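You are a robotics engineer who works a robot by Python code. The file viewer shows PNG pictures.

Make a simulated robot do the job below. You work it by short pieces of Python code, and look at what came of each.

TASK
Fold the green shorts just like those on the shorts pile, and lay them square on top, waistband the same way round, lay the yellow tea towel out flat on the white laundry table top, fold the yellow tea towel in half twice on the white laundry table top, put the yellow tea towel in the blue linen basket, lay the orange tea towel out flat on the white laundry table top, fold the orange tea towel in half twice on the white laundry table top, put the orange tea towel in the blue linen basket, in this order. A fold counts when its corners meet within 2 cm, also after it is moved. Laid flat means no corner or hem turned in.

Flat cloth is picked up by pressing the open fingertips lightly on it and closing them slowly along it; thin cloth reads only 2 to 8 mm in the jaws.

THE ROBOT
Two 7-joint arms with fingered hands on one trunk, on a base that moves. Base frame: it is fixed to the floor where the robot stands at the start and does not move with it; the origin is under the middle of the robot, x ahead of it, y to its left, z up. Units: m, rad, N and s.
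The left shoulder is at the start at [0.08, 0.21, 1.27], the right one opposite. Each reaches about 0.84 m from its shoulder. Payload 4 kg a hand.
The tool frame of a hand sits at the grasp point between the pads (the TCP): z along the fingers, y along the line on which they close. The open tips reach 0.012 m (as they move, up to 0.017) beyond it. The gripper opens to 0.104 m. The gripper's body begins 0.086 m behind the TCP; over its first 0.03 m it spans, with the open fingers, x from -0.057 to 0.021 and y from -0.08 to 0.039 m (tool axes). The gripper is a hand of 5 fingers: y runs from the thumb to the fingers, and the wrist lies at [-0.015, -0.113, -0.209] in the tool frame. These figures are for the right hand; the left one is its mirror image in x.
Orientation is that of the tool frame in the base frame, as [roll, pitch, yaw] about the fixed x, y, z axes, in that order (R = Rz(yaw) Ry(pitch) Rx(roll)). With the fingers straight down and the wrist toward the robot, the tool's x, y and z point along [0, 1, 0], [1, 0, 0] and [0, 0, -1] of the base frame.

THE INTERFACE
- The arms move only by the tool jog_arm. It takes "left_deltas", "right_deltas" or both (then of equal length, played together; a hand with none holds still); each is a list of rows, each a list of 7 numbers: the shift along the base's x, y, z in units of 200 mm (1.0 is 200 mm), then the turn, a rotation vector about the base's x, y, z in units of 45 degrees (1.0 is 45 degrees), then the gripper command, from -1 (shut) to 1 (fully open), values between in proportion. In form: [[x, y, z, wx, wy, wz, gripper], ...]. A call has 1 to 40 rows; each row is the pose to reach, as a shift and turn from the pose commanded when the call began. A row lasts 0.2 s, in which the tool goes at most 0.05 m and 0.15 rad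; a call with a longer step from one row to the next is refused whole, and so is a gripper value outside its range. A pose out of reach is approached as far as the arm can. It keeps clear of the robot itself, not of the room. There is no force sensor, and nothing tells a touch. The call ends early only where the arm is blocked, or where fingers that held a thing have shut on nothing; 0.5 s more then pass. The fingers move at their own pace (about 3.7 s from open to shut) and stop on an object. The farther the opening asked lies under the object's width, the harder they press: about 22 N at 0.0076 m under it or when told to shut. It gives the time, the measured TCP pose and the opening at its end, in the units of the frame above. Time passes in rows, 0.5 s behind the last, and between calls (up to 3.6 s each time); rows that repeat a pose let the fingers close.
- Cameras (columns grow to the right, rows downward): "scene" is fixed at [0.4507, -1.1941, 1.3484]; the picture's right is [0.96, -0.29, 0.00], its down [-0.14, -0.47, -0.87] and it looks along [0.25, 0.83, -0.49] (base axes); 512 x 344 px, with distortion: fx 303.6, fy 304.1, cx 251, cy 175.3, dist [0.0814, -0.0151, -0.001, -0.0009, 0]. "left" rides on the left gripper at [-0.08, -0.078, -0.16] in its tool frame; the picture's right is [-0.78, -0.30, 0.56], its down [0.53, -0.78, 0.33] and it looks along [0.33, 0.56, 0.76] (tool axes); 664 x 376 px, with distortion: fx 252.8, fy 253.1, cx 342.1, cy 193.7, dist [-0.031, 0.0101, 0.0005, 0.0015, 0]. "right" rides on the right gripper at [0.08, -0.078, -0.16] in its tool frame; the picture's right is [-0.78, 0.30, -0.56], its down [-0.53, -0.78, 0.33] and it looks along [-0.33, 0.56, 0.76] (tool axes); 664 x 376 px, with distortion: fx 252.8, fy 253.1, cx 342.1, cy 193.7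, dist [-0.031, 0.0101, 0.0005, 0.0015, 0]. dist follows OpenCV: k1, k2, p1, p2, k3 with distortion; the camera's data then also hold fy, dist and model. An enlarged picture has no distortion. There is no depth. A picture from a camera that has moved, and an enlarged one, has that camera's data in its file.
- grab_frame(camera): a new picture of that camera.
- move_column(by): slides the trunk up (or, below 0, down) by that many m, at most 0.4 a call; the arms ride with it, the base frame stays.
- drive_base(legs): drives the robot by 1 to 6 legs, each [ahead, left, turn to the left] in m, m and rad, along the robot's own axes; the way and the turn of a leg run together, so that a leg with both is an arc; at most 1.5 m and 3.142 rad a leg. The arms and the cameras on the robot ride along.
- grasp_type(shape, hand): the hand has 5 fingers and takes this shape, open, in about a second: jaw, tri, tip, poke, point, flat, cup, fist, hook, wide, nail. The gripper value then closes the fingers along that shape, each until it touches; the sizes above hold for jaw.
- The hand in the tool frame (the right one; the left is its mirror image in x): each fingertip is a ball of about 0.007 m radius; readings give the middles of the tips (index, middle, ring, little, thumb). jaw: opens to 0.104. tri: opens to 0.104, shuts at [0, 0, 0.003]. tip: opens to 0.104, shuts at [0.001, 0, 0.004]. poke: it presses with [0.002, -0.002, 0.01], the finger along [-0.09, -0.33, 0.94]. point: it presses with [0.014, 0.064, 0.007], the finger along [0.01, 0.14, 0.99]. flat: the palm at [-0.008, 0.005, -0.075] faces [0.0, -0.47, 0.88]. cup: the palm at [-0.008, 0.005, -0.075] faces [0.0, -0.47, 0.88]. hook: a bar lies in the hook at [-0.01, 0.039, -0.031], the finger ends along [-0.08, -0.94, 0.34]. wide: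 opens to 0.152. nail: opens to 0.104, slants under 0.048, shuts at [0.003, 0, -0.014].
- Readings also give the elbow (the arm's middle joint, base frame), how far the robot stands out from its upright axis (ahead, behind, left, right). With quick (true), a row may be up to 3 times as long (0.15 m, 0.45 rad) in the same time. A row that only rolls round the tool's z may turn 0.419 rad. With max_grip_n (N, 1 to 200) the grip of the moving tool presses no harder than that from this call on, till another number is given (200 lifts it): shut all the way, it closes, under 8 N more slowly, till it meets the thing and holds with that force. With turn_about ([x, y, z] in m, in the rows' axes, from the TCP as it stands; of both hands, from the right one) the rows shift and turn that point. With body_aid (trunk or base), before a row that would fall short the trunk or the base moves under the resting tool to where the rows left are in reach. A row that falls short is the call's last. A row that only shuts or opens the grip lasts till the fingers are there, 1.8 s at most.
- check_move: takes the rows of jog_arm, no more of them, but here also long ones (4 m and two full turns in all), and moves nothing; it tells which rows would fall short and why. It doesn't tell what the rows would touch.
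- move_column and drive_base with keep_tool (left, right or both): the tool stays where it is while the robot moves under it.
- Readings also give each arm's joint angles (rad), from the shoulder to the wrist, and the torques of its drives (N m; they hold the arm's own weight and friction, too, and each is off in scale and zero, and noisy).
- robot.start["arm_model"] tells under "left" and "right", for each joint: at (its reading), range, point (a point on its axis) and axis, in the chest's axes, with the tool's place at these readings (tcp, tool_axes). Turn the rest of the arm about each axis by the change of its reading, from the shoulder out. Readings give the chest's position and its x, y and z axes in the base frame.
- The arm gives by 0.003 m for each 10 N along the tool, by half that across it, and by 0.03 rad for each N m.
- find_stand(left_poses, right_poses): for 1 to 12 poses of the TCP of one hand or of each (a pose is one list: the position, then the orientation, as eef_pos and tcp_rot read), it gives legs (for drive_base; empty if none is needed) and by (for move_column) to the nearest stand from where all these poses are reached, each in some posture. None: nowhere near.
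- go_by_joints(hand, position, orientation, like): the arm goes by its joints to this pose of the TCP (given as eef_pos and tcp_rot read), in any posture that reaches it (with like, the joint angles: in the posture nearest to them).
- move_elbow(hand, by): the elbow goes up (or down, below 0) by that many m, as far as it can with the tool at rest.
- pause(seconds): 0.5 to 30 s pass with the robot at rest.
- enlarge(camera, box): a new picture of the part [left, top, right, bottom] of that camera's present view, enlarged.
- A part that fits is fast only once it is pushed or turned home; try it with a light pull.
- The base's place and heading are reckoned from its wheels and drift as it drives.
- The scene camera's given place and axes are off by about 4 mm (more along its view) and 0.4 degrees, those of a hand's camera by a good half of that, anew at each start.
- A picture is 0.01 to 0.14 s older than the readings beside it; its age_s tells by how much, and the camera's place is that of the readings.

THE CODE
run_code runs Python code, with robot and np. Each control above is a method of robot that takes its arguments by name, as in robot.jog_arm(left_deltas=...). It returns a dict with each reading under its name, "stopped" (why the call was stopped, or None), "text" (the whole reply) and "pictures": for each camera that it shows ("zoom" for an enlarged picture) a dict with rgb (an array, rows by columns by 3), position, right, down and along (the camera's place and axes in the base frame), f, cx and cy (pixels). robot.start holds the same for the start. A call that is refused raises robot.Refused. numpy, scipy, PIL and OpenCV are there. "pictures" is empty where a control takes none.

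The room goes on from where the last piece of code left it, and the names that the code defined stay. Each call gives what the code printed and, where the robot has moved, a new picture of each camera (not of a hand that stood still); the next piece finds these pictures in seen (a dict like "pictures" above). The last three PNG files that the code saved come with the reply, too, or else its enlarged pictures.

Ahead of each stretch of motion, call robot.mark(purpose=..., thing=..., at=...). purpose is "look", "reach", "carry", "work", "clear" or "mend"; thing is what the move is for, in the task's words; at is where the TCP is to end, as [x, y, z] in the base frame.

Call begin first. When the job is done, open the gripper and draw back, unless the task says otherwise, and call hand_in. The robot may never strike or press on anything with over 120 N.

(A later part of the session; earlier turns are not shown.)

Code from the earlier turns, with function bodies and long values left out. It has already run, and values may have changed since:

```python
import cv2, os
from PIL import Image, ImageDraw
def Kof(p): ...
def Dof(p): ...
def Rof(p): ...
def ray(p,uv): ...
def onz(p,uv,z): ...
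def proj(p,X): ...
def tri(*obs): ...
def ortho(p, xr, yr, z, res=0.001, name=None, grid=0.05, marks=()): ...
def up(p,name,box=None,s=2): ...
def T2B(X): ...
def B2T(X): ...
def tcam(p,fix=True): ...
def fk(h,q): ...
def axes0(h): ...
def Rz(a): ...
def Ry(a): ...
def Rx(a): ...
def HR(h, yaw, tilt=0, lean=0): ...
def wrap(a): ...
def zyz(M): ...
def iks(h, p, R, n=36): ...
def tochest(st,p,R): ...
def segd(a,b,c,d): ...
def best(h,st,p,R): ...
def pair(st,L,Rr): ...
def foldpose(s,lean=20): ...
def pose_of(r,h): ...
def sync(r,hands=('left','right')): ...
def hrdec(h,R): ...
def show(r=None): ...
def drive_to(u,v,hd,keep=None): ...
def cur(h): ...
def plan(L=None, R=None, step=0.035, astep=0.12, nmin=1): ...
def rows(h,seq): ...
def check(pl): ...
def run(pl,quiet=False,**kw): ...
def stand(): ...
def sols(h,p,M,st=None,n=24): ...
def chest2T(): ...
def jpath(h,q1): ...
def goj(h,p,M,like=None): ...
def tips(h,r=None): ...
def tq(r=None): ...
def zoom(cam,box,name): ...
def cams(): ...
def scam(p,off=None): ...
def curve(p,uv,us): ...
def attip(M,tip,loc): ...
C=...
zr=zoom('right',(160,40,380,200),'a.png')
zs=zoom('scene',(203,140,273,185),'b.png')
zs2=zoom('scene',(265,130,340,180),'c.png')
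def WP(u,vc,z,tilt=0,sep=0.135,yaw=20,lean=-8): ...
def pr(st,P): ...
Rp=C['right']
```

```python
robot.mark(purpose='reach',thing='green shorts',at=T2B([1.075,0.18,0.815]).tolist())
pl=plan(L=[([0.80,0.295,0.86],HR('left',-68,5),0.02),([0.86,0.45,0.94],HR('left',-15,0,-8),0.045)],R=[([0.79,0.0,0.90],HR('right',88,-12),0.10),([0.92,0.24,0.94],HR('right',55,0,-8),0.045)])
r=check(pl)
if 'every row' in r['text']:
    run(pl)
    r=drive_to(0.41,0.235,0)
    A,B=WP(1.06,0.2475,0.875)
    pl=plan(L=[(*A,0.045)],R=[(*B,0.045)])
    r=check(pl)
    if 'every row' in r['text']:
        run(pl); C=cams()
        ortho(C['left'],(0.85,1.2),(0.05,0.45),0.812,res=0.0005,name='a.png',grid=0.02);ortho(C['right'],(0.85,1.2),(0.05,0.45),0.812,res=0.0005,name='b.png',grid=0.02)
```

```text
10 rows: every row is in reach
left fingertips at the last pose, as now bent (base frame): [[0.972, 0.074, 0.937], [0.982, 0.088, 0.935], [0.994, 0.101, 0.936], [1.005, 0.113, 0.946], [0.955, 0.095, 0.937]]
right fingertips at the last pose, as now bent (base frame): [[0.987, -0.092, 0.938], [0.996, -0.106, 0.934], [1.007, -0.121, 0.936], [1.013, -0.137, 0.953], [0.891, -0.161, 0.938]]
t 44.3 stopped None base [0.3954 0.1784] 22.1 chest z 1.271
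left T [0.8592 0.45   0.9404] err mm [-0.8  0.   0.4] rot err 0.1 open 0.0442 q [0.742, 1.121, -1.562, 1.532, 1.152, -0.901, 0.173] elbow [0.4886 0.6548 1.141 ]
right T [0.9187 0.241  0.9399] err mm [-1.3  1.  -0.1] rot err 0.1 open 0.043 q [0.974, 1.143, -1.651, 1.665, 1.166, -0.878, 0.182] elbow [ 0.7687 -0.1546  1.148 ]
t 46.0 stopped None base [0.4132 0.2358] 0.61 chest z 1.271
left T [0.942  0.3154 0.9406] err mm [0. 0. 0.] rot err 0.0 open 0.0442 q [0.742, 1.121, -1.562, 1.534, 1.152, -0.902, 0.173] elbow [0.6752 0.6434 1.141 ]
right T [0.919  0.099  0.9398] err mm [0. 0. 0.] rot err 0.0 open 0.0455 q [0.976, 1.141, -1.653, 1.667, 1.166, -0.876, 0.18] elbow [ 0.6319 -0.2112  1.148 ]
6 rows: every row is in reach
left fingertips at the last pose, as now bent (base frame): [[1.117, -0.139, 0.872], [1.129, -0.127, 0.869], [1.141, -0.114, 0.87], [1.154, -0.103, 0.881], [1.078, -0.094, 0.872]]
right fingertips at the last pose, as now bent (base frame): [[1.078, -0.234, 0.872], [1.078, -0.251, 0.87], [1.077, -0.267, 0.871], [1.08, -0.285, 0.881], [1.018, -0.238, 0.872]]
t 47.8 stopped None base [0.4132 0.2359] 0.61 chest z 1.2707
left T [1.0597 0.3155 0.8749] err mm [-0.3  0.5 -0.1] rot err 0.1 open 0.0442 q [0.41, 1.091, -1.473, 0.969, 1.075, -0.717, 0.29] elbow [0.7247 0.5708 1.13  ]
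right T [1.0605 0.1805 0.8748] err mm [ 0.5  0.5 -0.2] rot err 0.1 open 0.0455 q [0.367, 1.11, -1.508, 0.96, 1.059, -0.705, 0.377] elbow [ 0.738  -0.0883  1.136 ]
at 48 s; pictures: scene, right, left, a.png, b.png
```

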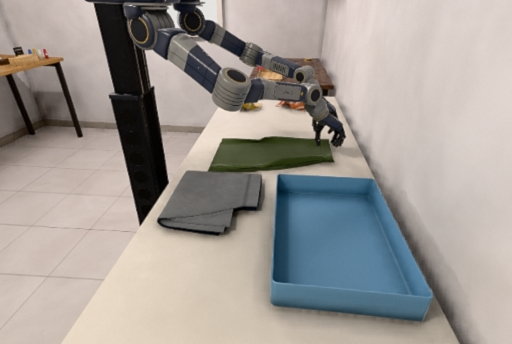

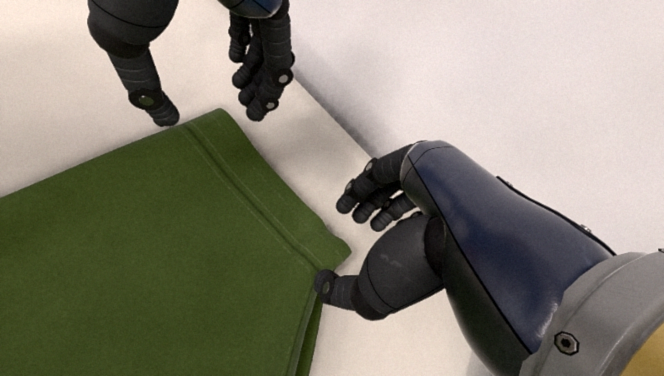

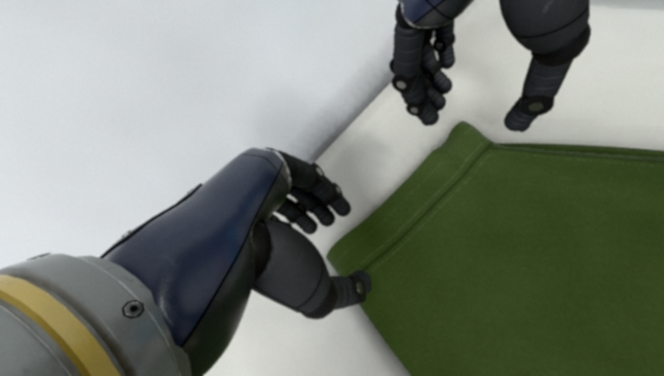

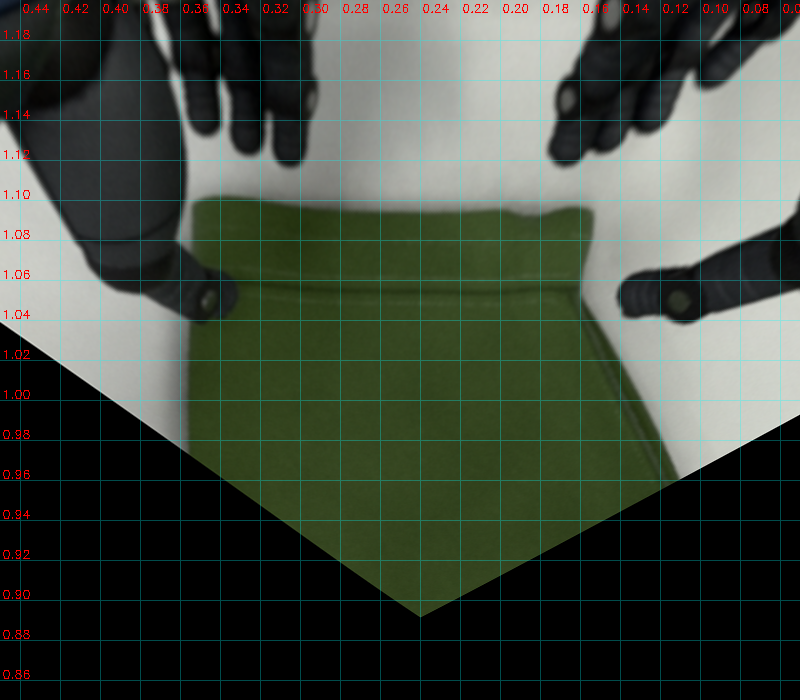

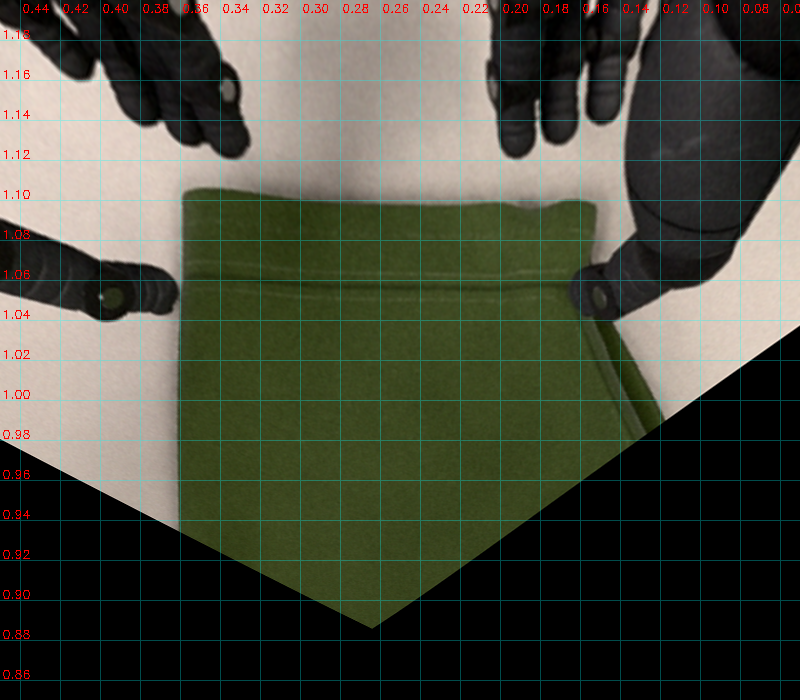

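```python
def pinch_path(h,M,inner,side,op,z,zend=None,n=None):
    # inner: xy of the tip that stays; side=-1 thumb stays, +1 fingers stay
    y=M[:,1].copy(); y[2]=0; y/=np.linalg.norm(y); inner=np.array([inner[0],inner[1],0.])
    f=lambda g,zz: inner-side*y*(g/2+0.0075)+np.array([0,0,zz])
    zend=z if zend is None else zend
    return f(op,z),f(0.018,zend),f(0.006,zend)
ML=HR('left',-20,-2,-8); MR=HR('right',20,-2,-8)
la,lb,lc=pinch_path('left',ML,(1.047,0.323),-1,0.05,0.8135,0.8128)
ra,rb,rc=pinch_path('right',MR,(1.047,0.179),-1,0.05,0.8135,0.8128)
U=np.array([0,0,1.])
pl=plan(L=[(la+0.03*U,ML,0.05),(la,ML,0.05,3),(la,ML,0.05,1),(lb,ML,0.018,8),(lc,ML,0,1),(lc,ML,0,3)],R=[(ra+0.03*U,MR,0.05),(ra,MR,0.05),(ra,MR,0.05),(rb,MR,0.018),(rc,MR,0),(rc,MR,0)])
r=check(pl)
if 'every row' in r['text']:
    run(pl); tq()
    zoom('left',(250,100,560,330),'a.png');zoom('right',(130,90,440,330),'b.png');zoom('scene',(285,115,355,175),'c.png');
```

```text
18 rows: every row is in reach
left fingertips at the last pose, as now bent (base frame): [[1.116, -0.133, 0.809], [1.128, -0.122, 0.806], [1.14, -0.109, 0.807], [1.153, -0.098, 0.818], [1.077, -0.088, 0.811]]
right fingertips at the last pose, as now bent (base frame): [[1.076, -0.23, 0.809], [1.076, -0.247, 0.806], [1.075, -0.264, 0.808], [1.078, -0.281, 0.818], [1.016, -0.234, 0.811]]
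t 51.9 stopped None base [0.4132 0.2359] 0.61 chest z 1.2715
left T [1.0575 0.3192 0.813 ] err mm [ 0.7 -0.2  0.2] rot err 0.4 open 0.012 q [0.33, 1.007, -1.461, 0.771, 1.15, -0.616, 0.143] elbow [0.7226 0.5472 1.11  ]
right T [1.0578 0.1832 0.8132] err mm [0.9 0.7 0.4] rot err 0.1 open 0.009 q [0.265, 1.028, -1.496, 0.756, 1.121, -0.607, 0.257] elbow [ 0.736  -0.0599  1.116 ]
   left tq [1.45, 14.17, 2.97, 1.95, -0.29, 0.24, -0.1] tips z [0.804  0.8014 0.8007 0.8113 0.8083] local [ 0.0131  0.0025  0.0108  0.0027 -0.0001 -0.0019]
   right tq [0.11, 13.08, 2.59, 2.33, -0.05, 0.33, -0.11] tips z [0.8032 0.801  0.8018 0.8118 0.8074] local [ 0.0128  0.0035  0.01    0.0034 -0.0005 -0.0009]
at 52 s; pictures: scene, right, left, a.png, b.png, c.png
```

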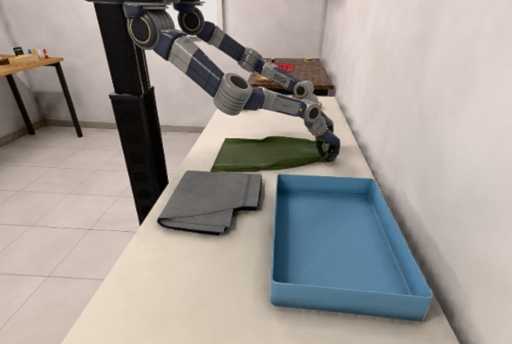

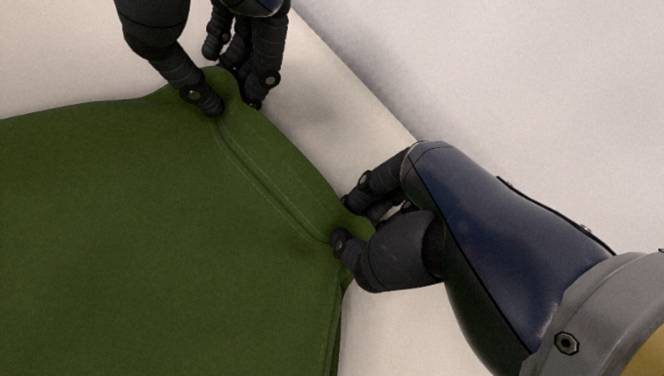

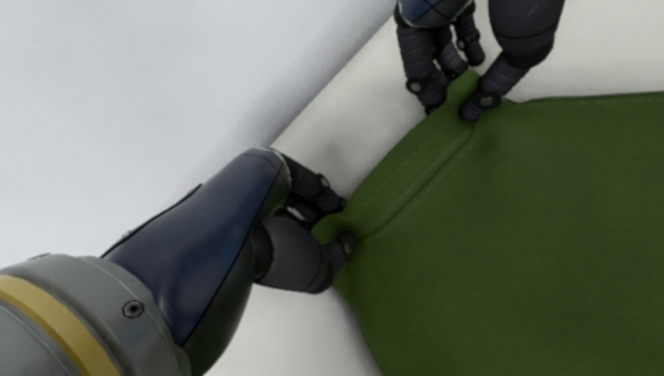

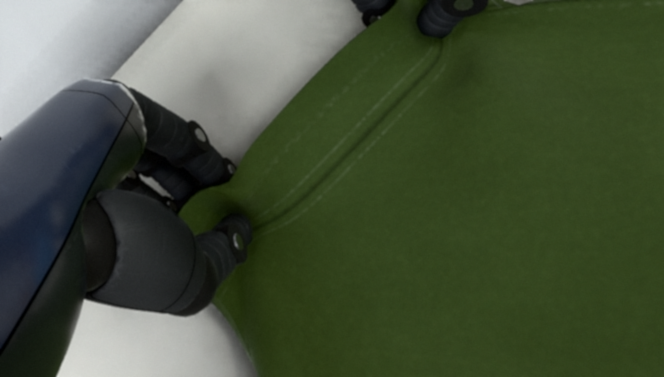

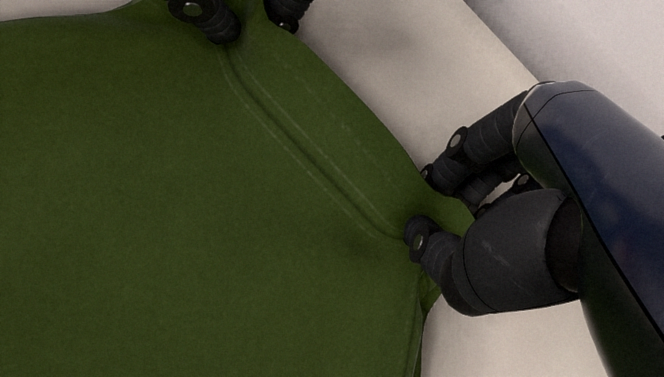

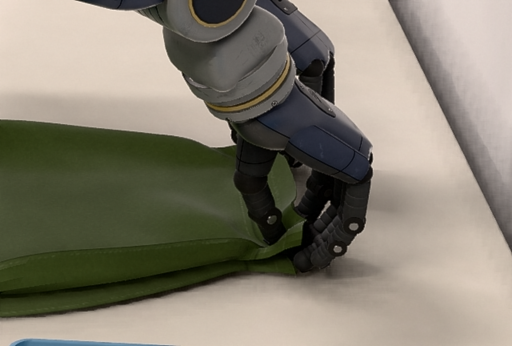

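```python
robot.mark(purpose='carry',thing='green shorts',at=T2B([0.79,-0.17,0.86]).tolist())
SEP=0.137
A,B=WP(1.045,0.251,0.89,tilt=3,sep=SEP)
run(plan(L=[(*A,0)],R=[(*B,0)],step=0.02)); tq()
zoom('left',(250,100,560,330),'a.png');zoom('right',(130,90,440,330),'b.png');zoom('scene',(275,105,355,175),'c.png');
```

```text
t 53.2 stopped None base [0.4132 0.2359] 0.61 chest z 1.2706
left T [1.045  0.3202 0.89  ] err mm [0.  0.7 0. ] rot err 0.2 open 0.0067 q [0.508, 1.077, -1.506, 1.134, 0.951, -0.723, 0.401] elbow [0.7105 0.592  1.127 ]
right T [1.045  0.1826 0.89  ] err mm [-0.   0.1  0. ] rot err 0.4 open 0.0057 q [0.44, 1.105, -1.538, 1.119, 0.916, -0.724, 0.517] elbow [ 0.7287 -0.1051  1.135 ]
   left tq [0.57, 14.66, 5.14, 2.71, -0.24, 0.91, -0.04] tips z [0.88   0.8809 0.8805 0.8902 0.8821] local [ 0.0125  0.0044  0.0091  0.0013 -0.0004  0.0011]
   right tq [-0.42, 13.91, 5.04, 3.26, -0.27, 0.85, 0.01] tips z [0.8806 0.8799 0.8797 0.8903 0.8838] local [ 0.0121  0.0037  0.0069  0.0021  0.001  -0.0004]
at 54 s; pictures: scene, right, left, a.png, b.png, c.png
```

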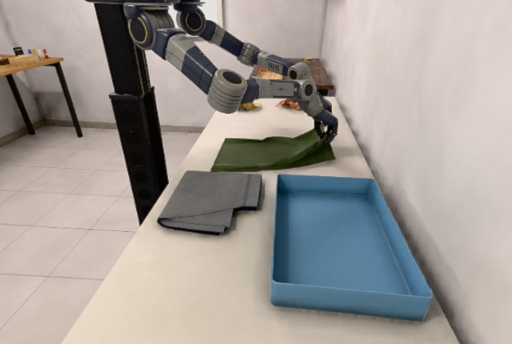

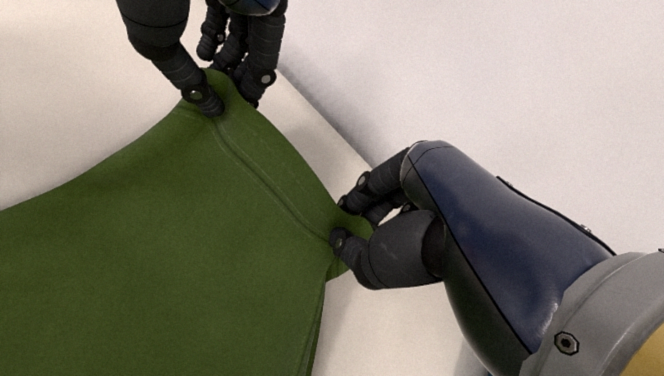

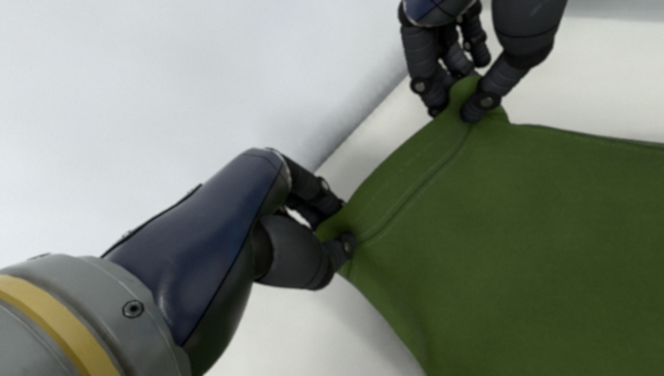

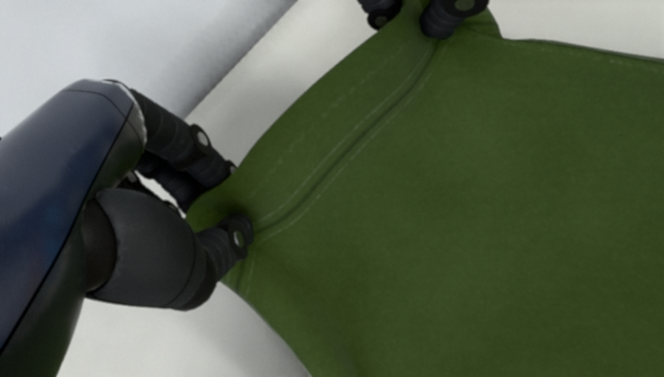

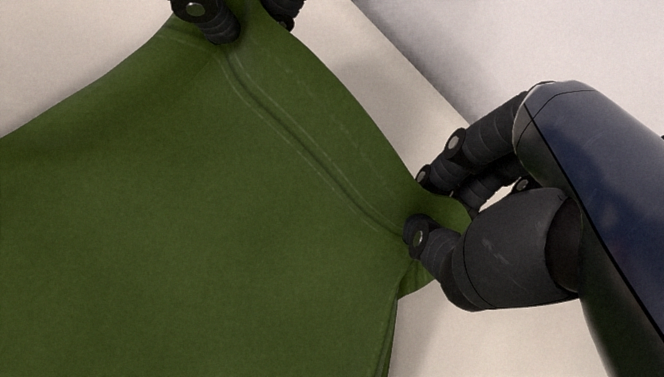

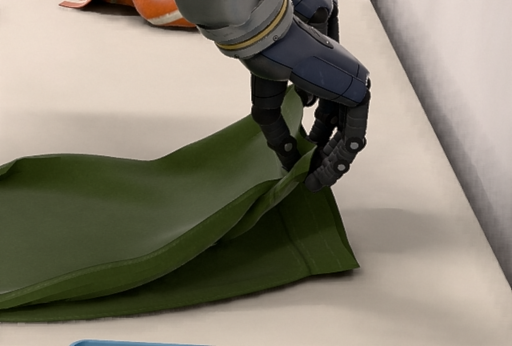

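```python
zs=zoom('scene',(300,115,345,170),'c.png')
# scene offset from the known right fingertips
print(tips('right'),tips('left'))
for off in ([0.008,-0.01,0],):
    im=zs['rgb'].copy()
    for h in('left','right'):
        for q in proj(scam(zs),tips(h)): cv2.circle(im,tuple(int(round(x)) for x in q),3,(255,0,0),1)
    for v in (0.16,0.18,0.2,0.22,0.24,0.26):
        for z in (0.805,0.825,0.845):
            q=proj(scam(zs),[1.095,v,z])[0]; cv2.circle(im,tuple(int(round(x)) for x in q),1,(255,255,0) if z<0.81 else (0,255,255),-1)
Image.fromarray(im).resize((1024,692),Image.BICUBIC).save('c.png')
```

```text
[[1.0541 0.1933 0.8876]
 [1.0552 0.1752 0.8869]
 [1.0583 0.1594 0.8867]
 [1.0669 0.1441 0.8973]
 [1.0449 0.1857 0.8908]] [[1.0545 0.3092 0.887 ]
 [1.0573 0.3269 0.8879]
 [1.0621 0.3434 0.8875]
 [1.0684 0.3587 0.8972]
 [1.0439 0.3181 0.8891]]
at 54 s; pictures: c.png
```

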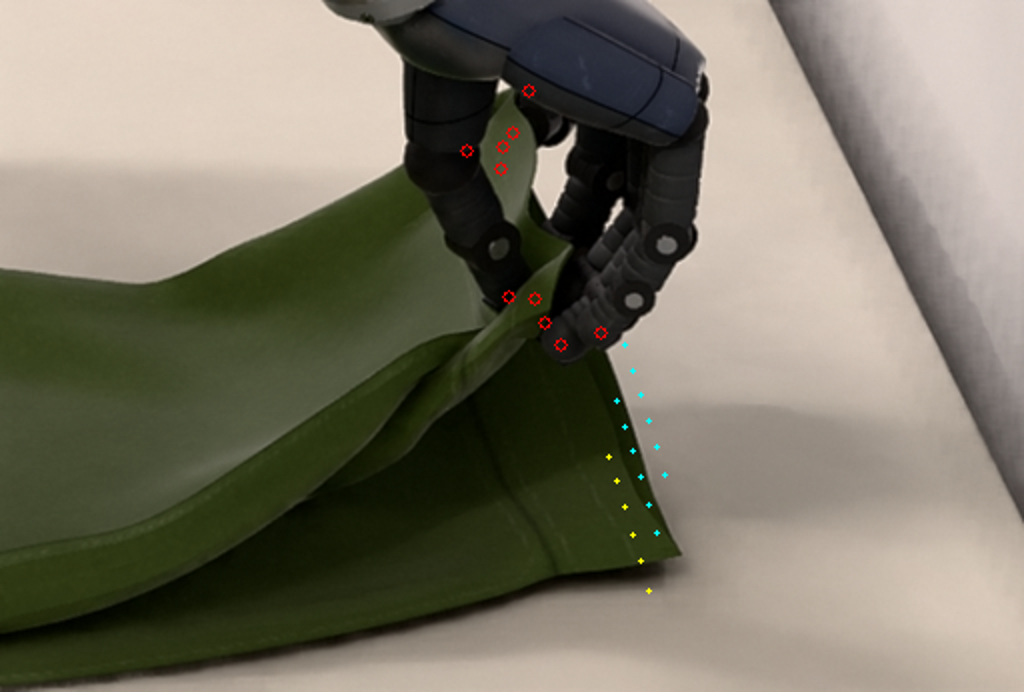

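```python
robot.mark(purpose='mend',thing='green shorts',at=T2B([1.063,0.215,0.824]).tolist())
M1=HR('right',22,-8,-9); M2=HR('right',22,-15,-9)
pl=plan(R=[([1.066,0.20,0.838],M1,0,4),([1.09,0.222,0.842],M2,0.064,11),([1.091,0.223,0.8245],M2,0.064,3)])
r=check(pl)
if 'every row' in r['text']:
    run(pl); tq(); print(tips('right'))
    zoom('left',(250,60,600,330),'a.png');zoom('right',(200,130,460,330),'b.png');zs=zoom('scene',(300,115,350,170),'c.png')
```

```text
18 rows: right hand would fall short: row 14, 15, 16, 17, 18 (row 14: joint 4 at its end (1 is at the shoulder); short by 0.005 m and 0.017 rad; the last pose is in reach with the trunk moved by -0.1 m; with body_aid the robot looks for a place from which the rows are in reach)
right fingertips at the last pose, as now bent (base frame): [[1.104, -0.204, 0.819], [1.099, -0.222, 0.819], [1.097, -0.238, 0.818], [1.101, -0.255, 0.828], [1.095, -0.209, 0.826]]
at 54 s; pictures: scene
```

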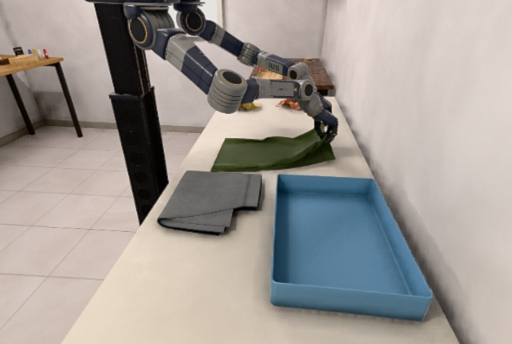

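```python
def column(by,keep=None):
    kw={'keep_tool':keep} if keep else {}
    r=robot.move_column(by=float(by),**kw); sync(r); show(r); return r
column(-0.07,'both')
pl=plan(R=[([1.066,0.20,0.838],M1,0,4),([1.09,0.222,0.842],M2,0.064,11),([1.091,0.223,0.8245],M2,0.064,3)])
r=check(pl)
if 'every row' in r['text']:
    run(pl); tq(); print(tips('right'))
    zoom('left',(250,60,600,330),'a.png');zoom('right',(200,130,460,330),'b.png');zs=zoom('scene',(300,115,350,170),'c.png')
```

```text
t 55.4 stopped None base [0.4132 0.2359] 0.61 chest z 1.2015
left T [1.0457 0.3205 0.89  ] err mm [0. 0. 0.] rot err 0.0 open 0.0037 q [0.534, 1.194, -1.456, 1.246, 1.014, -0.862, 0.436] elbow [0.7191 0.6053 1.089 ]
right T [1.0454 0.1832 0.8904] err mm [0. 0. 0.] rot err 0.0 open 0.0057 q [0.466, 1.22, -1.484, 1.234, 0.984, -0.864, 0.541] elbow [ 0.7368 -0.1169  1.097 ]
18 rows: every row is in reach
right fingertips at the last pose, as now bent (base frame): [[1.104, -0.204, 0.818], [1.099, -0.222, 0.819], [1.096, -0.238, 0.818], [1.101, -0.255, 0.827], [1.094, -0.209, 0.825]]
t 60.2 stopped None base [0.4132 0.2359] 0.61 chest z 1.2015
left T [1.0456 0.3204 0.8895] err mm [-0.1 -0.  -0.5] rot err 0.0 open 0.0037 q [0.532, 1.192, -1.456, 1.248, 1.012, -0.862, 0.438] elbow [0.7191 0.6053 1.089 ]
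right T [1.0911 0.2224 0.8242] err mm [ 0.1 -0.6 -0.3] rot err 0.2 open 0.0644 q [-0.117, 1.283, -1.265, 0.218, 1.386, -0.97, -0.049] elbow [0.7795 0.0414 1.111 ]
   left tq [0.6, 14.47, 5.46, 2.52, -0.35, 0.88, -0.06] tips z [0.878  0.8798 0.8795 0.8903 0.8817] local [ 0.013   0.006   0.0083  0.0018 -0.0004  0.0011]
   right tq [0.39, 16.96, 0.93, 2.49, 0.08, 0.52, 0.01] tips z [0.8045 0.8013 0.8027 0.8118 0.8246] local [ 0.0389  0.0039  0.0384  0.0046 -0.0394  0.0028]
[[1.1225 0.2429 0.8115]
 [1.1278 0.2262 0.8083]
 [1.1356 0.2107 0.8097]
 [1.1459 0.1972 0.8188]
 [1.0549 0.2084 0.8316]]
at 60 s; pictures: scene, right, a.png, b.png, c.png
```

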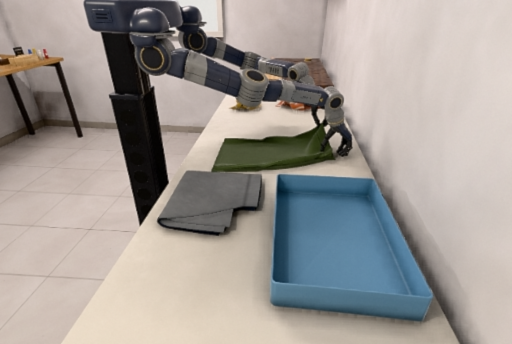

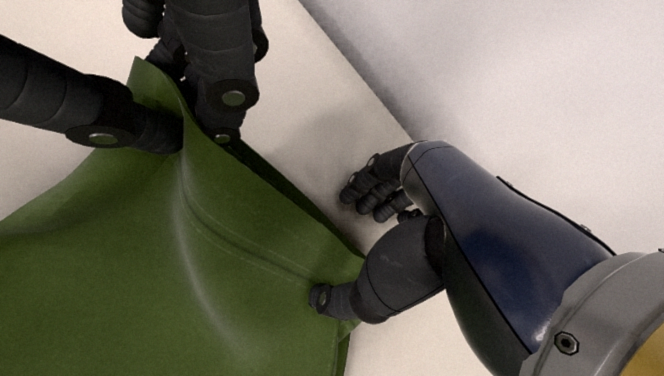

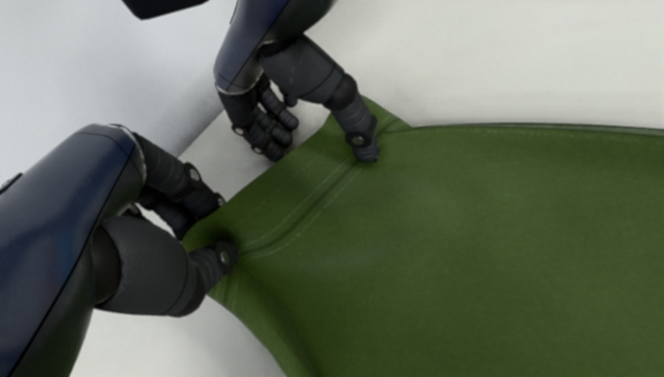

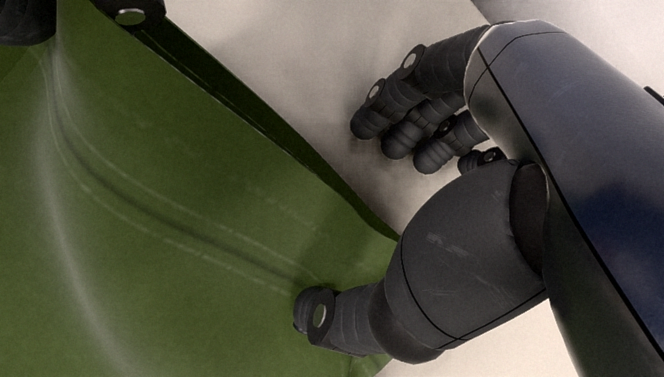

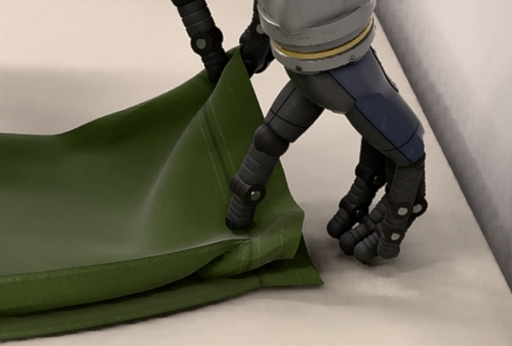

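```python
C=cams()
print(curve(scam(zs),(322,283),[0.805,0.81]),curve(scam(zs),(304,240),[0.805,0.815,0.825,0.835]),curve(scam(zs),(302,213),[0.825,0.835,0.845]))
for q in [(364,257),(345,240),(320,213),(280,173)]: print(q,curve(C['right'],q,[0.805,0.815,0.825,0.835,0.85]))
```

```text
[[1.106, 0.177, 0.805], [1.104, 0.167, 0.81]] [[1.103, 0.241, 0.805], [1.099, 0.219, 0.815], [1.095, 0.198, 0.825], [1.09, 0.176, 0.835]] [[1.099, 0.24, 0.825], [1.095, 0.217, 0.835], [1.09, 0.195, 0.845]]
(364, 257) [[1.104, 0.192, 0.805], [1.101, 0.196, 0.815], [1.098, 0.199, 0.825], [1.095, 0.203, 0.835], [1.09, 0.208, 0.85]]
(345, 240) [[1.101, 0.215, 0.805], [1.098, 0.217, 0.815], [1.095, 0.219, 0.825], [1.092, 0.222, 0.835], [1.088, 0.225, 0.85]]
(320, 213) [[1.1, 0.246, 0.805], [1.097, 0.247, 0.815], [1.094, 0.248, 0.825], [1.091, 0.248, 0.835], [1.087, 0.249, 0.85]]
(280, 173) [[1.096, 0.292, 0.805], [1.093, 0.291, 0.815], [1.091, 0.289, 0.825], [1.088, 0.288, 0.835], [1.084, 0.286, 0.85]]
at 60 s; pictures: none, as the robot has not moved
```

```python
Lp,LM,_=cur('left')
Lp2=Lp+np.array([0,-0.002,0.012])
M3=HR('right',21,-8,-8)
pl=plan(L=[(Lp2,LM,0),(Lp2,LM,0),(Lp2,LM,0),(Lp2,LM,0),(Lp2,LM,0)],
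        R=[([1.090,0.226,0.8245],M2,0.064,2),([1.077,0.221,0.821],M2,0.034,7),([1.068,0.218,0.824],M3,0.016,4),([1.064,0.216,0.827],M3,0,1),(None,None,0,3)])
r=check(pl)
if 'every row' in r['text']:
    run(pl); tq()
    run(plan(L=[(Lp2+[-0.01,0,0.018],LM,0)],R=[([1.04,0.2,0.91],HR('right',20,0,-8),0)],step=0.02)); tq()
    zoom('left',(250,60,600,330),'a.png');zoom('right',(130,90,460,330),'b.png');zs=zoom('scene',(275,100,355,170),'c.png')
```

```text
17 rows: every row is in reach
left fingertips at the last pose, as now bent (base frame): [[1.092, -0.121, 0.898], [1.1, -0.104, 0.899], [1.111, -0.09, 0.899], [1.121, -0.079, 0.909], [1.086, -0.108, 0.902]]
right fingertips at the last pose, as now bent (base frame): [[1.104, -0.202, 0.818], [1.103, -0.219, 0.816], [1.103, -0.237, 0.818], [1.107, -0.253, 0.827], [1.025, -0.207, 0.829]]
t 64.7 stopped None base [0.4132 0.2359] 0.61 chest z 1.2001
left T [1.0455 0.3181 0.9018] err mm [-0.2 -0.4 -0.2] rot err 0.0 open 0.0037 q [0.529, 1.213, -1.438, 1.262, 1.021, -0.892, 0.447] elbow [0.7213 0.6051 1.093 ]
right T [1.0637 0.2155 0.8264] err mm [-0.3 -0.5 -0.6] rot err 0.1 open 0.0115 q [0.182, 1.211, -1.454, 0.785, 1.211, -0.871, 0.316] elbow [ 0.7658 -0.0432  1.092 ]
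   left tq [0.84, 14.56, 5.71, 2.57, -0.36, 0.87, -0.01] tips z [0.8903 0.8921 0.8918 0.9026 0.894 ] local [ 0.013   0.006   0.0083  0.0018 -0.0004  0.0011]
   right tq [-0.2, 15.57, 3.61, 2.19, 0.0, 0.64, -0.04] tips z [0.8152 0.813  0.8131 0.824  0.8203] local [ 0.0156  0.0028  0.014   0.003  -0.0008 -0.0006]
t 66.1 stopped None base [0.4132 0.2359] 0.61 chest z 1.2009
left T [1.0357 0.3176 0.9197] err mm [ 0.  -0.8 -0.3] rot err 0.0 open 0.0037 q [0.553, 1.232, -1.426, 1.326, 1.018, -0.937, 0.478] elbow [0.7196 0.612  1.099 ]
right T [1.0396 0.1994 0.9099] err mm [-0.4 -0.6 -0.1] rot err 0.5 open 0.0113 q [0.426, 1.274, -1.47, 1.23, 1.052, -0.923, 0.565] elbow [ 0.7468 -0.1096  1.112 ]
   left tq [0.69, 14.0, 5.49, 2.35, -0.34, 0.68, -0.06] tips z [0.9082 0.91   0.9097 0.9205 0.9119] local [ 0.013   0.006   0.0083  0.0018 -0.0004  0.0011]
   right tq [0.03, 13.73, 5.49, 1.59, -0.36, 0.97, -0.07] tips z [0.9009 0.8984 0.8979 0.9091 0.9037] local [ 0.0156  0.0028  0.014   0.003  -0.0008 -0.0006]
at 66 s; pictures: scene, right, left, a.png, b.png, c.png
```

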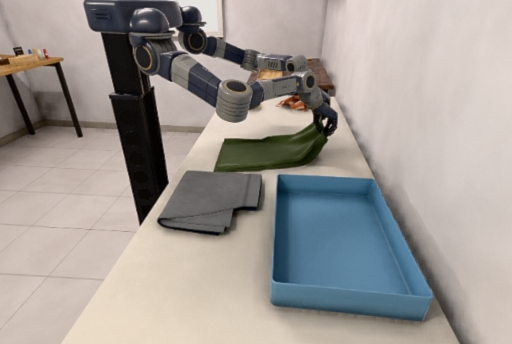

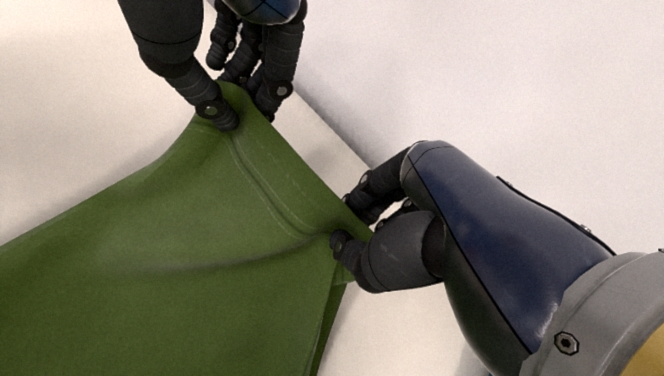

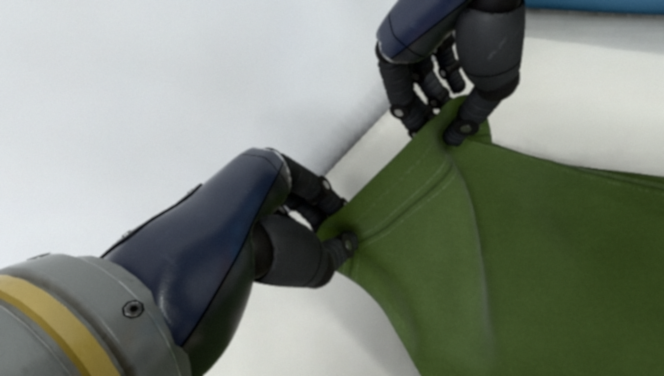

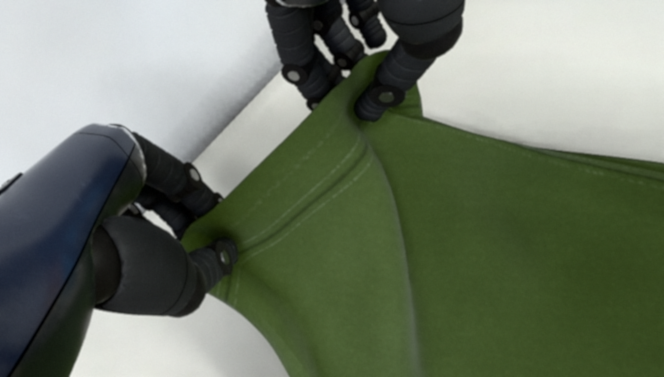

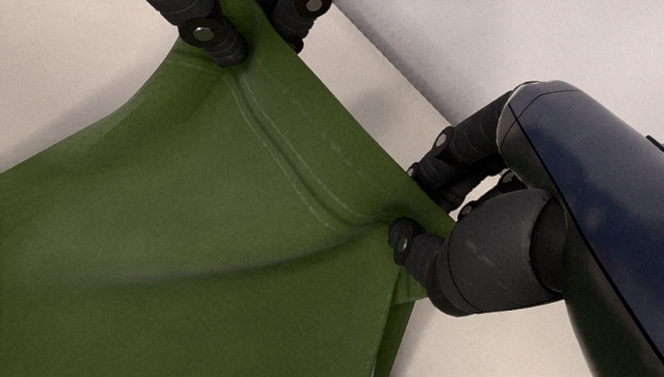

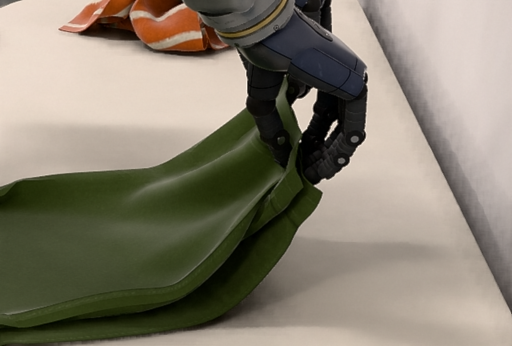

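```python
robot.mark(purpose='carry',thing='green shorts',at=T2B([0.79,-0.17,0.86]).tolist())
column(0.13)
SEP=0.127
def WP2(u,vc,z,tilt=0,dz=0.005,du=0.0):
    A,B=WP(u,vc,z,tilt,sep=SEP,yaw=21,lean=-8)
    A[0][2]-=dz/2; B[0][2]+=dz/2; A[0][0]-=du/2; B[0][0]+=du/2
    return (*A,0),(*B,0)
def plan2(ws,**kw): return plan(L=[w[0] for w in ws],R=[w[1] for w in ws],**kw)
pl=plan2([WP2(0.98,0.258,1.13,8),WP2(0.90,0.258,1.24,15),WP2(0.89,0.258,1.34,20)],step=0.025)
r=check(pl)
if 'every row' in r['text']:
    run(pl); tq()
    zs=zoom('scene',(200,20,360,180),'c.png')
```

```text
t 68.4 stopped None base [0.4132 0.2359] 0.61 chest z 1.3303
left T [1.0366 0.3181 1.0485] err mm [0. 0. 0.] rot err 0.0 open 0.0037 q [0.553, 1.236, -1.431, 1.326, 1.021, -0.934, 0.478] elbow [0.7196 0.612  1.229 ]
right T [1.0404 0.1999 1.038 ] err mm [0. 0. 0.] rot err 0.0 open 0.0113 q [0.426, 1.279, -1.477, 1.229, 1.058, -0.92, 0.569] elbow [ 0.7477 -0.1092  1.242 ]
16 rows: every row is in reach
left fingertips at the last pose, as now bent (base frame): [[0.949, -0.058, 1.338], [0.958, -0.041, 1.339], [0.968, -0.027, 1.34], [0.976, -0.015, 1.352], [0.943, -0.045, 1.339]]
right fingertips at the last pose, as now bent (base frame): [[0.911, -0.156, 1.345], [0.91, -0.172, 1.346], [0.906, -0.189, 1.346], [0.903, -0.204, 1.359], [0.895, -0.159, 1.345]]
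t 72.2 stopped None base [0.4132 0.2359] 0.61 chest z 1.33
left T [0.8885 0.3215 1.339 ] err mm [-1.5 -0.   1.5] rot err 0.3 open 0.0037 q [0.773, 1.71, -0.922, 1.977, 1.248, -1.436, 0.817] elbow [0.6926 0.6668 1.36  ]
right T [0.8889 0.1939 1.3443] err mm [-1.1 -0.6  1.8] rot err 0.3 open 0.0113 q [0.644, 1.801, -0.981, 1.93, 1.216, -1.456, 0.941] elbow [ 0.7206 -0.1637  1.388 ]
   left tq [0.73, 9.94, 4.54, -1.97, -1.06, 0.72, -0.04] tips z [1.3306 1.3317 1.3339 1.3456 1.3323] local [0.013  0.006  0.0071 0.0026 0.0011 0.0001]
   right tq [-0.25, 9.46, 4.9, -2.69, -1.26, 1.02, -0.03] tips z [1.3396 1.3387 1.3389 1.3521 1.3386] local [ 0.0156  0.0028  0.014   0.003   0.0002 -0.0013]
at 72 s; pictures: scene, right, left, c.png
```

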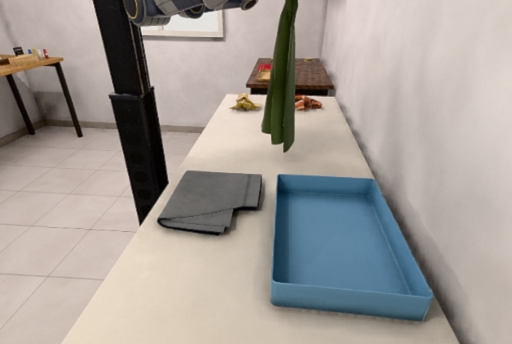

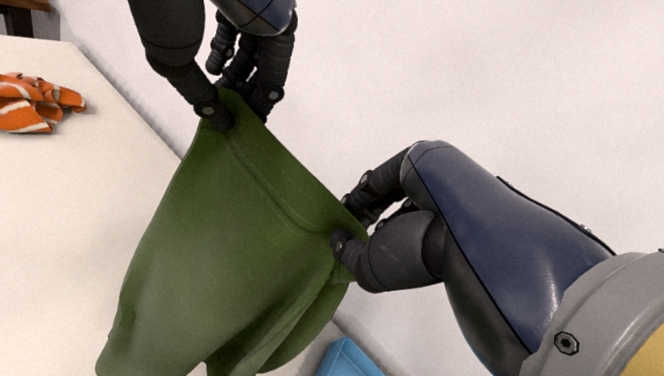

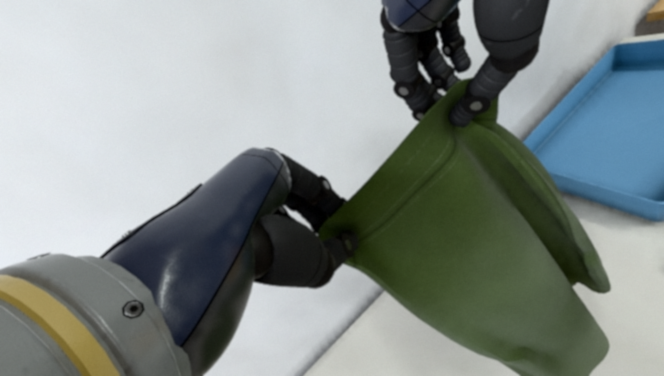

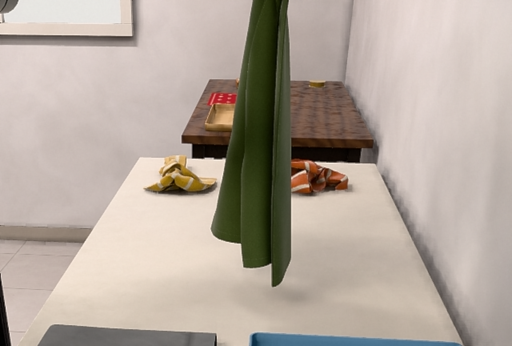

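```python
robot.mark(purpose='work',thing='green shorts',at=T2B([0.80,0.195,1.04]).tolist())
pl=plan2([WP2(1.09,0.258,1.285,28,dz=0.022),WP2(1.09,0.258,1.255,28,dz=0.022),WP2(1.0,0.258,1.195,22,dz=0.016),WP2(0.90,0.258,1.115,15,dz=0.01),WP2(0.80,0.258,1.04,10,dz=0.005)],step=0.02)
r=check(pl)
if 'every row' in r['text']:
    run(pl); tq()
    C=cams()
    zs=zoom('scene',(220,60,360,180),'c.png')
    ortho(scam(zs),(0.65,1.2),(-0.05,0.45),0.81,res=0.0008,name='a.png')
```

```text
33 rows: every row is in reach
left fingertips at the last pose, as now bent (base frame): [[0.865, -0.024, 1.037], [0.874, -0.007, 1.036], [0.885, 0.007, 1.038], [0.894, 0.018, 1.049], [0.859, -0.012, 1.039]]
right fingertips at the last pose, as now bent (base frame): [[0.828, -0.122, 1.043], [0.827, -0.138, 1.043], [0.823, -0.155, 1.043], [0.821, -0.171, 1.054], [0.813, -0.125, 1.045]]
t 80.0 stopped None base [0.4132 0.2359] 0.61 chest z 1.3309
left T [0.7988 0.3215 1.0388] err mm [-1.2  0.   1.3] rot err 0.4 open 0.0037 q [1.152, 0.951, -1.916, 2.283, 0.337, -1.136, 0.904] elbow [0.5733 0.6802 1.162 ]
right T [0.7993 0.1942 1.0444] err mm [-0.7 -0.3  1.9] rot err 0.2 open 0.0106 q [0.86, 1.04, -1.873, 2.251, 0.284, -1.25, 1.168] elbow [ 0.6513 -0.1848  1.184 ]
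   left tq [-0.26, 6.6, 3.44, 4.0, -0.77, 0.68, 0.0] tips z [1.0285 1.0294 1.0307 1.0419 1.0311] local [0.013  0.006  0.0071 0.0026 0.001  0.001 ]
   right tq [-0.58, 7.27, 3.99, 3.84, -0.81, 0.63, -0.05] tips z [1.037  1.0357 1.0361 1.0479 1.0386] local [ 0.0139  0.0033  0.0136  0.0032 -0.0014 -0.0013]
at 80 s; pictures: scene, right, left, c.png, a.png
```

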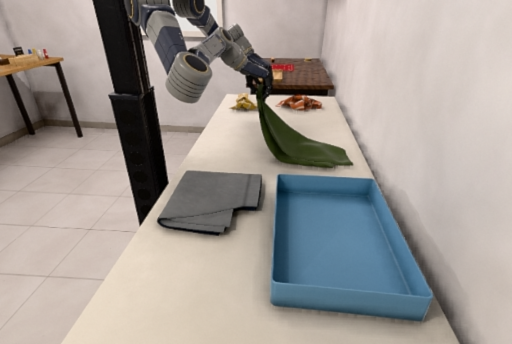

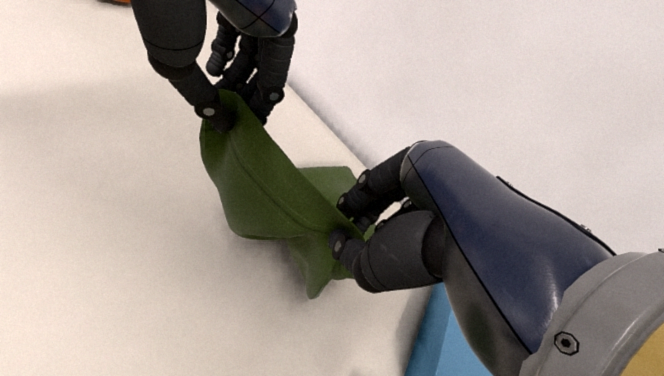

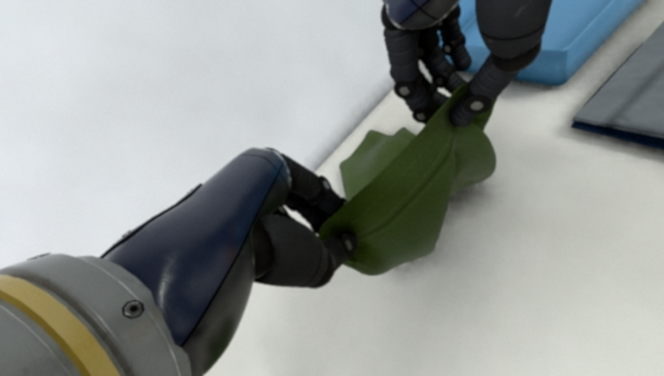

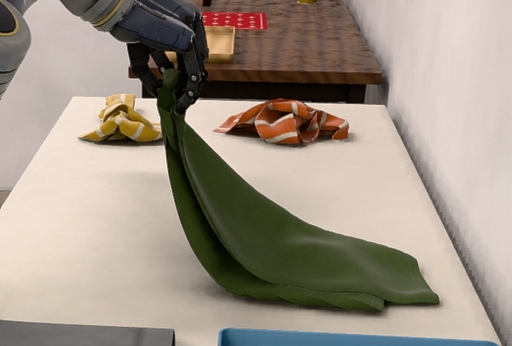

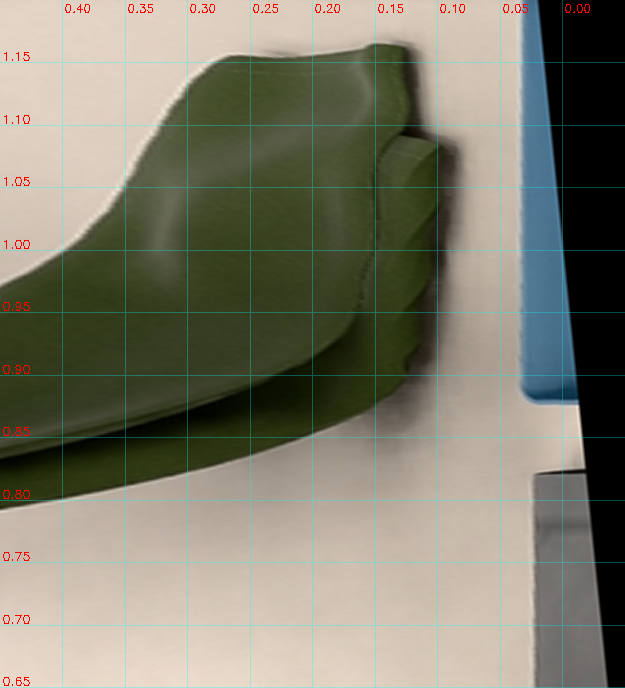

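```python
def mg(h,st,p,M):
    b=best(h,st,p,M); return None if b is None else round(float(b[0]),2)
for zc in (1.25,1.33):
 for hd in (0,-15):
  for bu in (0.30,0.35,0.41):
    st=(bu,0.235,hd,zc); A,B=WP2(0.58,0.258,0.83,0); A2,B2=WP2(0.68,0.258,0.93,5)
    print(st,'waist',mg('left',st,*A[:2]),mg('right',st,*B[:2]),'mid',mg('left',st,*A2[:2]),mg('right',st,*B2[:2]),'hems',mg('left',st,[1.0,0.07,0.815],HR('left',-45)),mg('left',st,[1.0,0.07,0.815],HR('left',-80,0,20)),mg('left',st,[1.0,0.3,0.815],HR('left',0)))
```

```text
(0.3, 0.235, 0, 1.25) waist 0.41 0.44 mid 0.36 0.4 hems None None 0.46
(0.35, 0.235, 0, 1.25) waist 0.34 0.37 mid 0.22 0.26 hems None None 0.83
(0.41, 0.235, 0, 1.25) waist 0.22 0.34 mid 0.09 0.14 hems 0.45 0.53 0.84
(0.3, 0.235, -15, 1.25) waist 0.31 0.52 mid 0.2 0.59 hems None None 0.78
(0.35, 0.235, -15, 1.25) waist 0.09 0.46 mid 0.09 0.44 hems 0.52 0.59 0.7
(0.41, 0.235, -15, 1.25) waist 0.17 0.39 mid None 0.28 hems 0.89 0.91 0.61
(0.3, 0.235, 0, 1.33) waist 0.52 0.62 mid 0.55 0.47 hems None None None
(0.35, 0.235, 0, 1.33) waist 0.43 0.54 mid 0.43 0.46 hems None None 0.51
(0.41, 0.235, 0, 1.33) waist 0.31 0.47 mid 0.33 0.36 hems None None 0.82
(0.3, 0.235, -15, 1.33) waist 0.37 0.61 mid 0.42 0.62 hems None None 0.58
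(0.35, 0.235, -15, 1.33) waist 0.22 0.58 mid 0.33 0.51 hems None 0.08 0.68
(0.41, 0.235, -15, 1.33) waist 0.25 0.57 mid 0.17 0.47 hems 0.59 0.63 0.55
at 80 s; pictures: none, as the robot has not moved
```

```python
robot.mark(purpose='mend',thing='green shorts',at=T2B([0.585,0.195,0.83]).tolist())
pl=plan2([WP2(0.72,0.258,0.96,6,dz=0.003),WP2(0.64,0.258,0.88,3,dz=0,du=-0.003),WP2(0.585,0.258,0.83,0,dz=0,du=-0.005)],step=0.025)
r=check(pl)
if 'every row' in r['text']:
    run(pl); tq()
    C=cams()
    zs=zoom('scene',(195,105,345,185),'c.png')
    ortho(C['left'],(0.5,1.15),(-0.05,0.45),0.81,res=0.0008,name='a.png');ortho(C['right'],(0.5,1.15),(-0.05,0.45),0.81,res=0.0008,name='b.png')
```

```text
14 rows: left hand would fall short: row 7, 8, 9, 10, 11, 12, 13, 14 (row 7: joint 3 at its end (1 is at the shoulder); short by 0.021 m and 0.017 rad; another posture of the arm reaches the last pose; with body_aid the robot looks for a place from which the rows are in reach)
right hand would fall short: row 8, 9, 10, 11, 12, 13, 14 (row 8: joint 3 at its end (1 is at the shoulder); short by 0.013 m and 0.0 rad; another posture of the arm reaches the last pose; with body_aid the robot looks for a place from which the rows are in reach)
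left fingertips at the last pose, as now bent (base frame): [[0.669, 0.058, 0.827], [0.677, 0.074, 0.827], [0.688, 0.088, 0.827], [0.699, 0.099, 0.837], [0.664, 0.07, 0.832]]
right fingertips at the last pose, as now bent (base frame): [[0.626, -0.036, 0.829], [0.626, -0.053, 0.827], [0.62, -0.071, 0.827], [0.622, -0.088, 0.837], [0.611, -0.041, 0.833]]
at 80 s; pictures: scene
```

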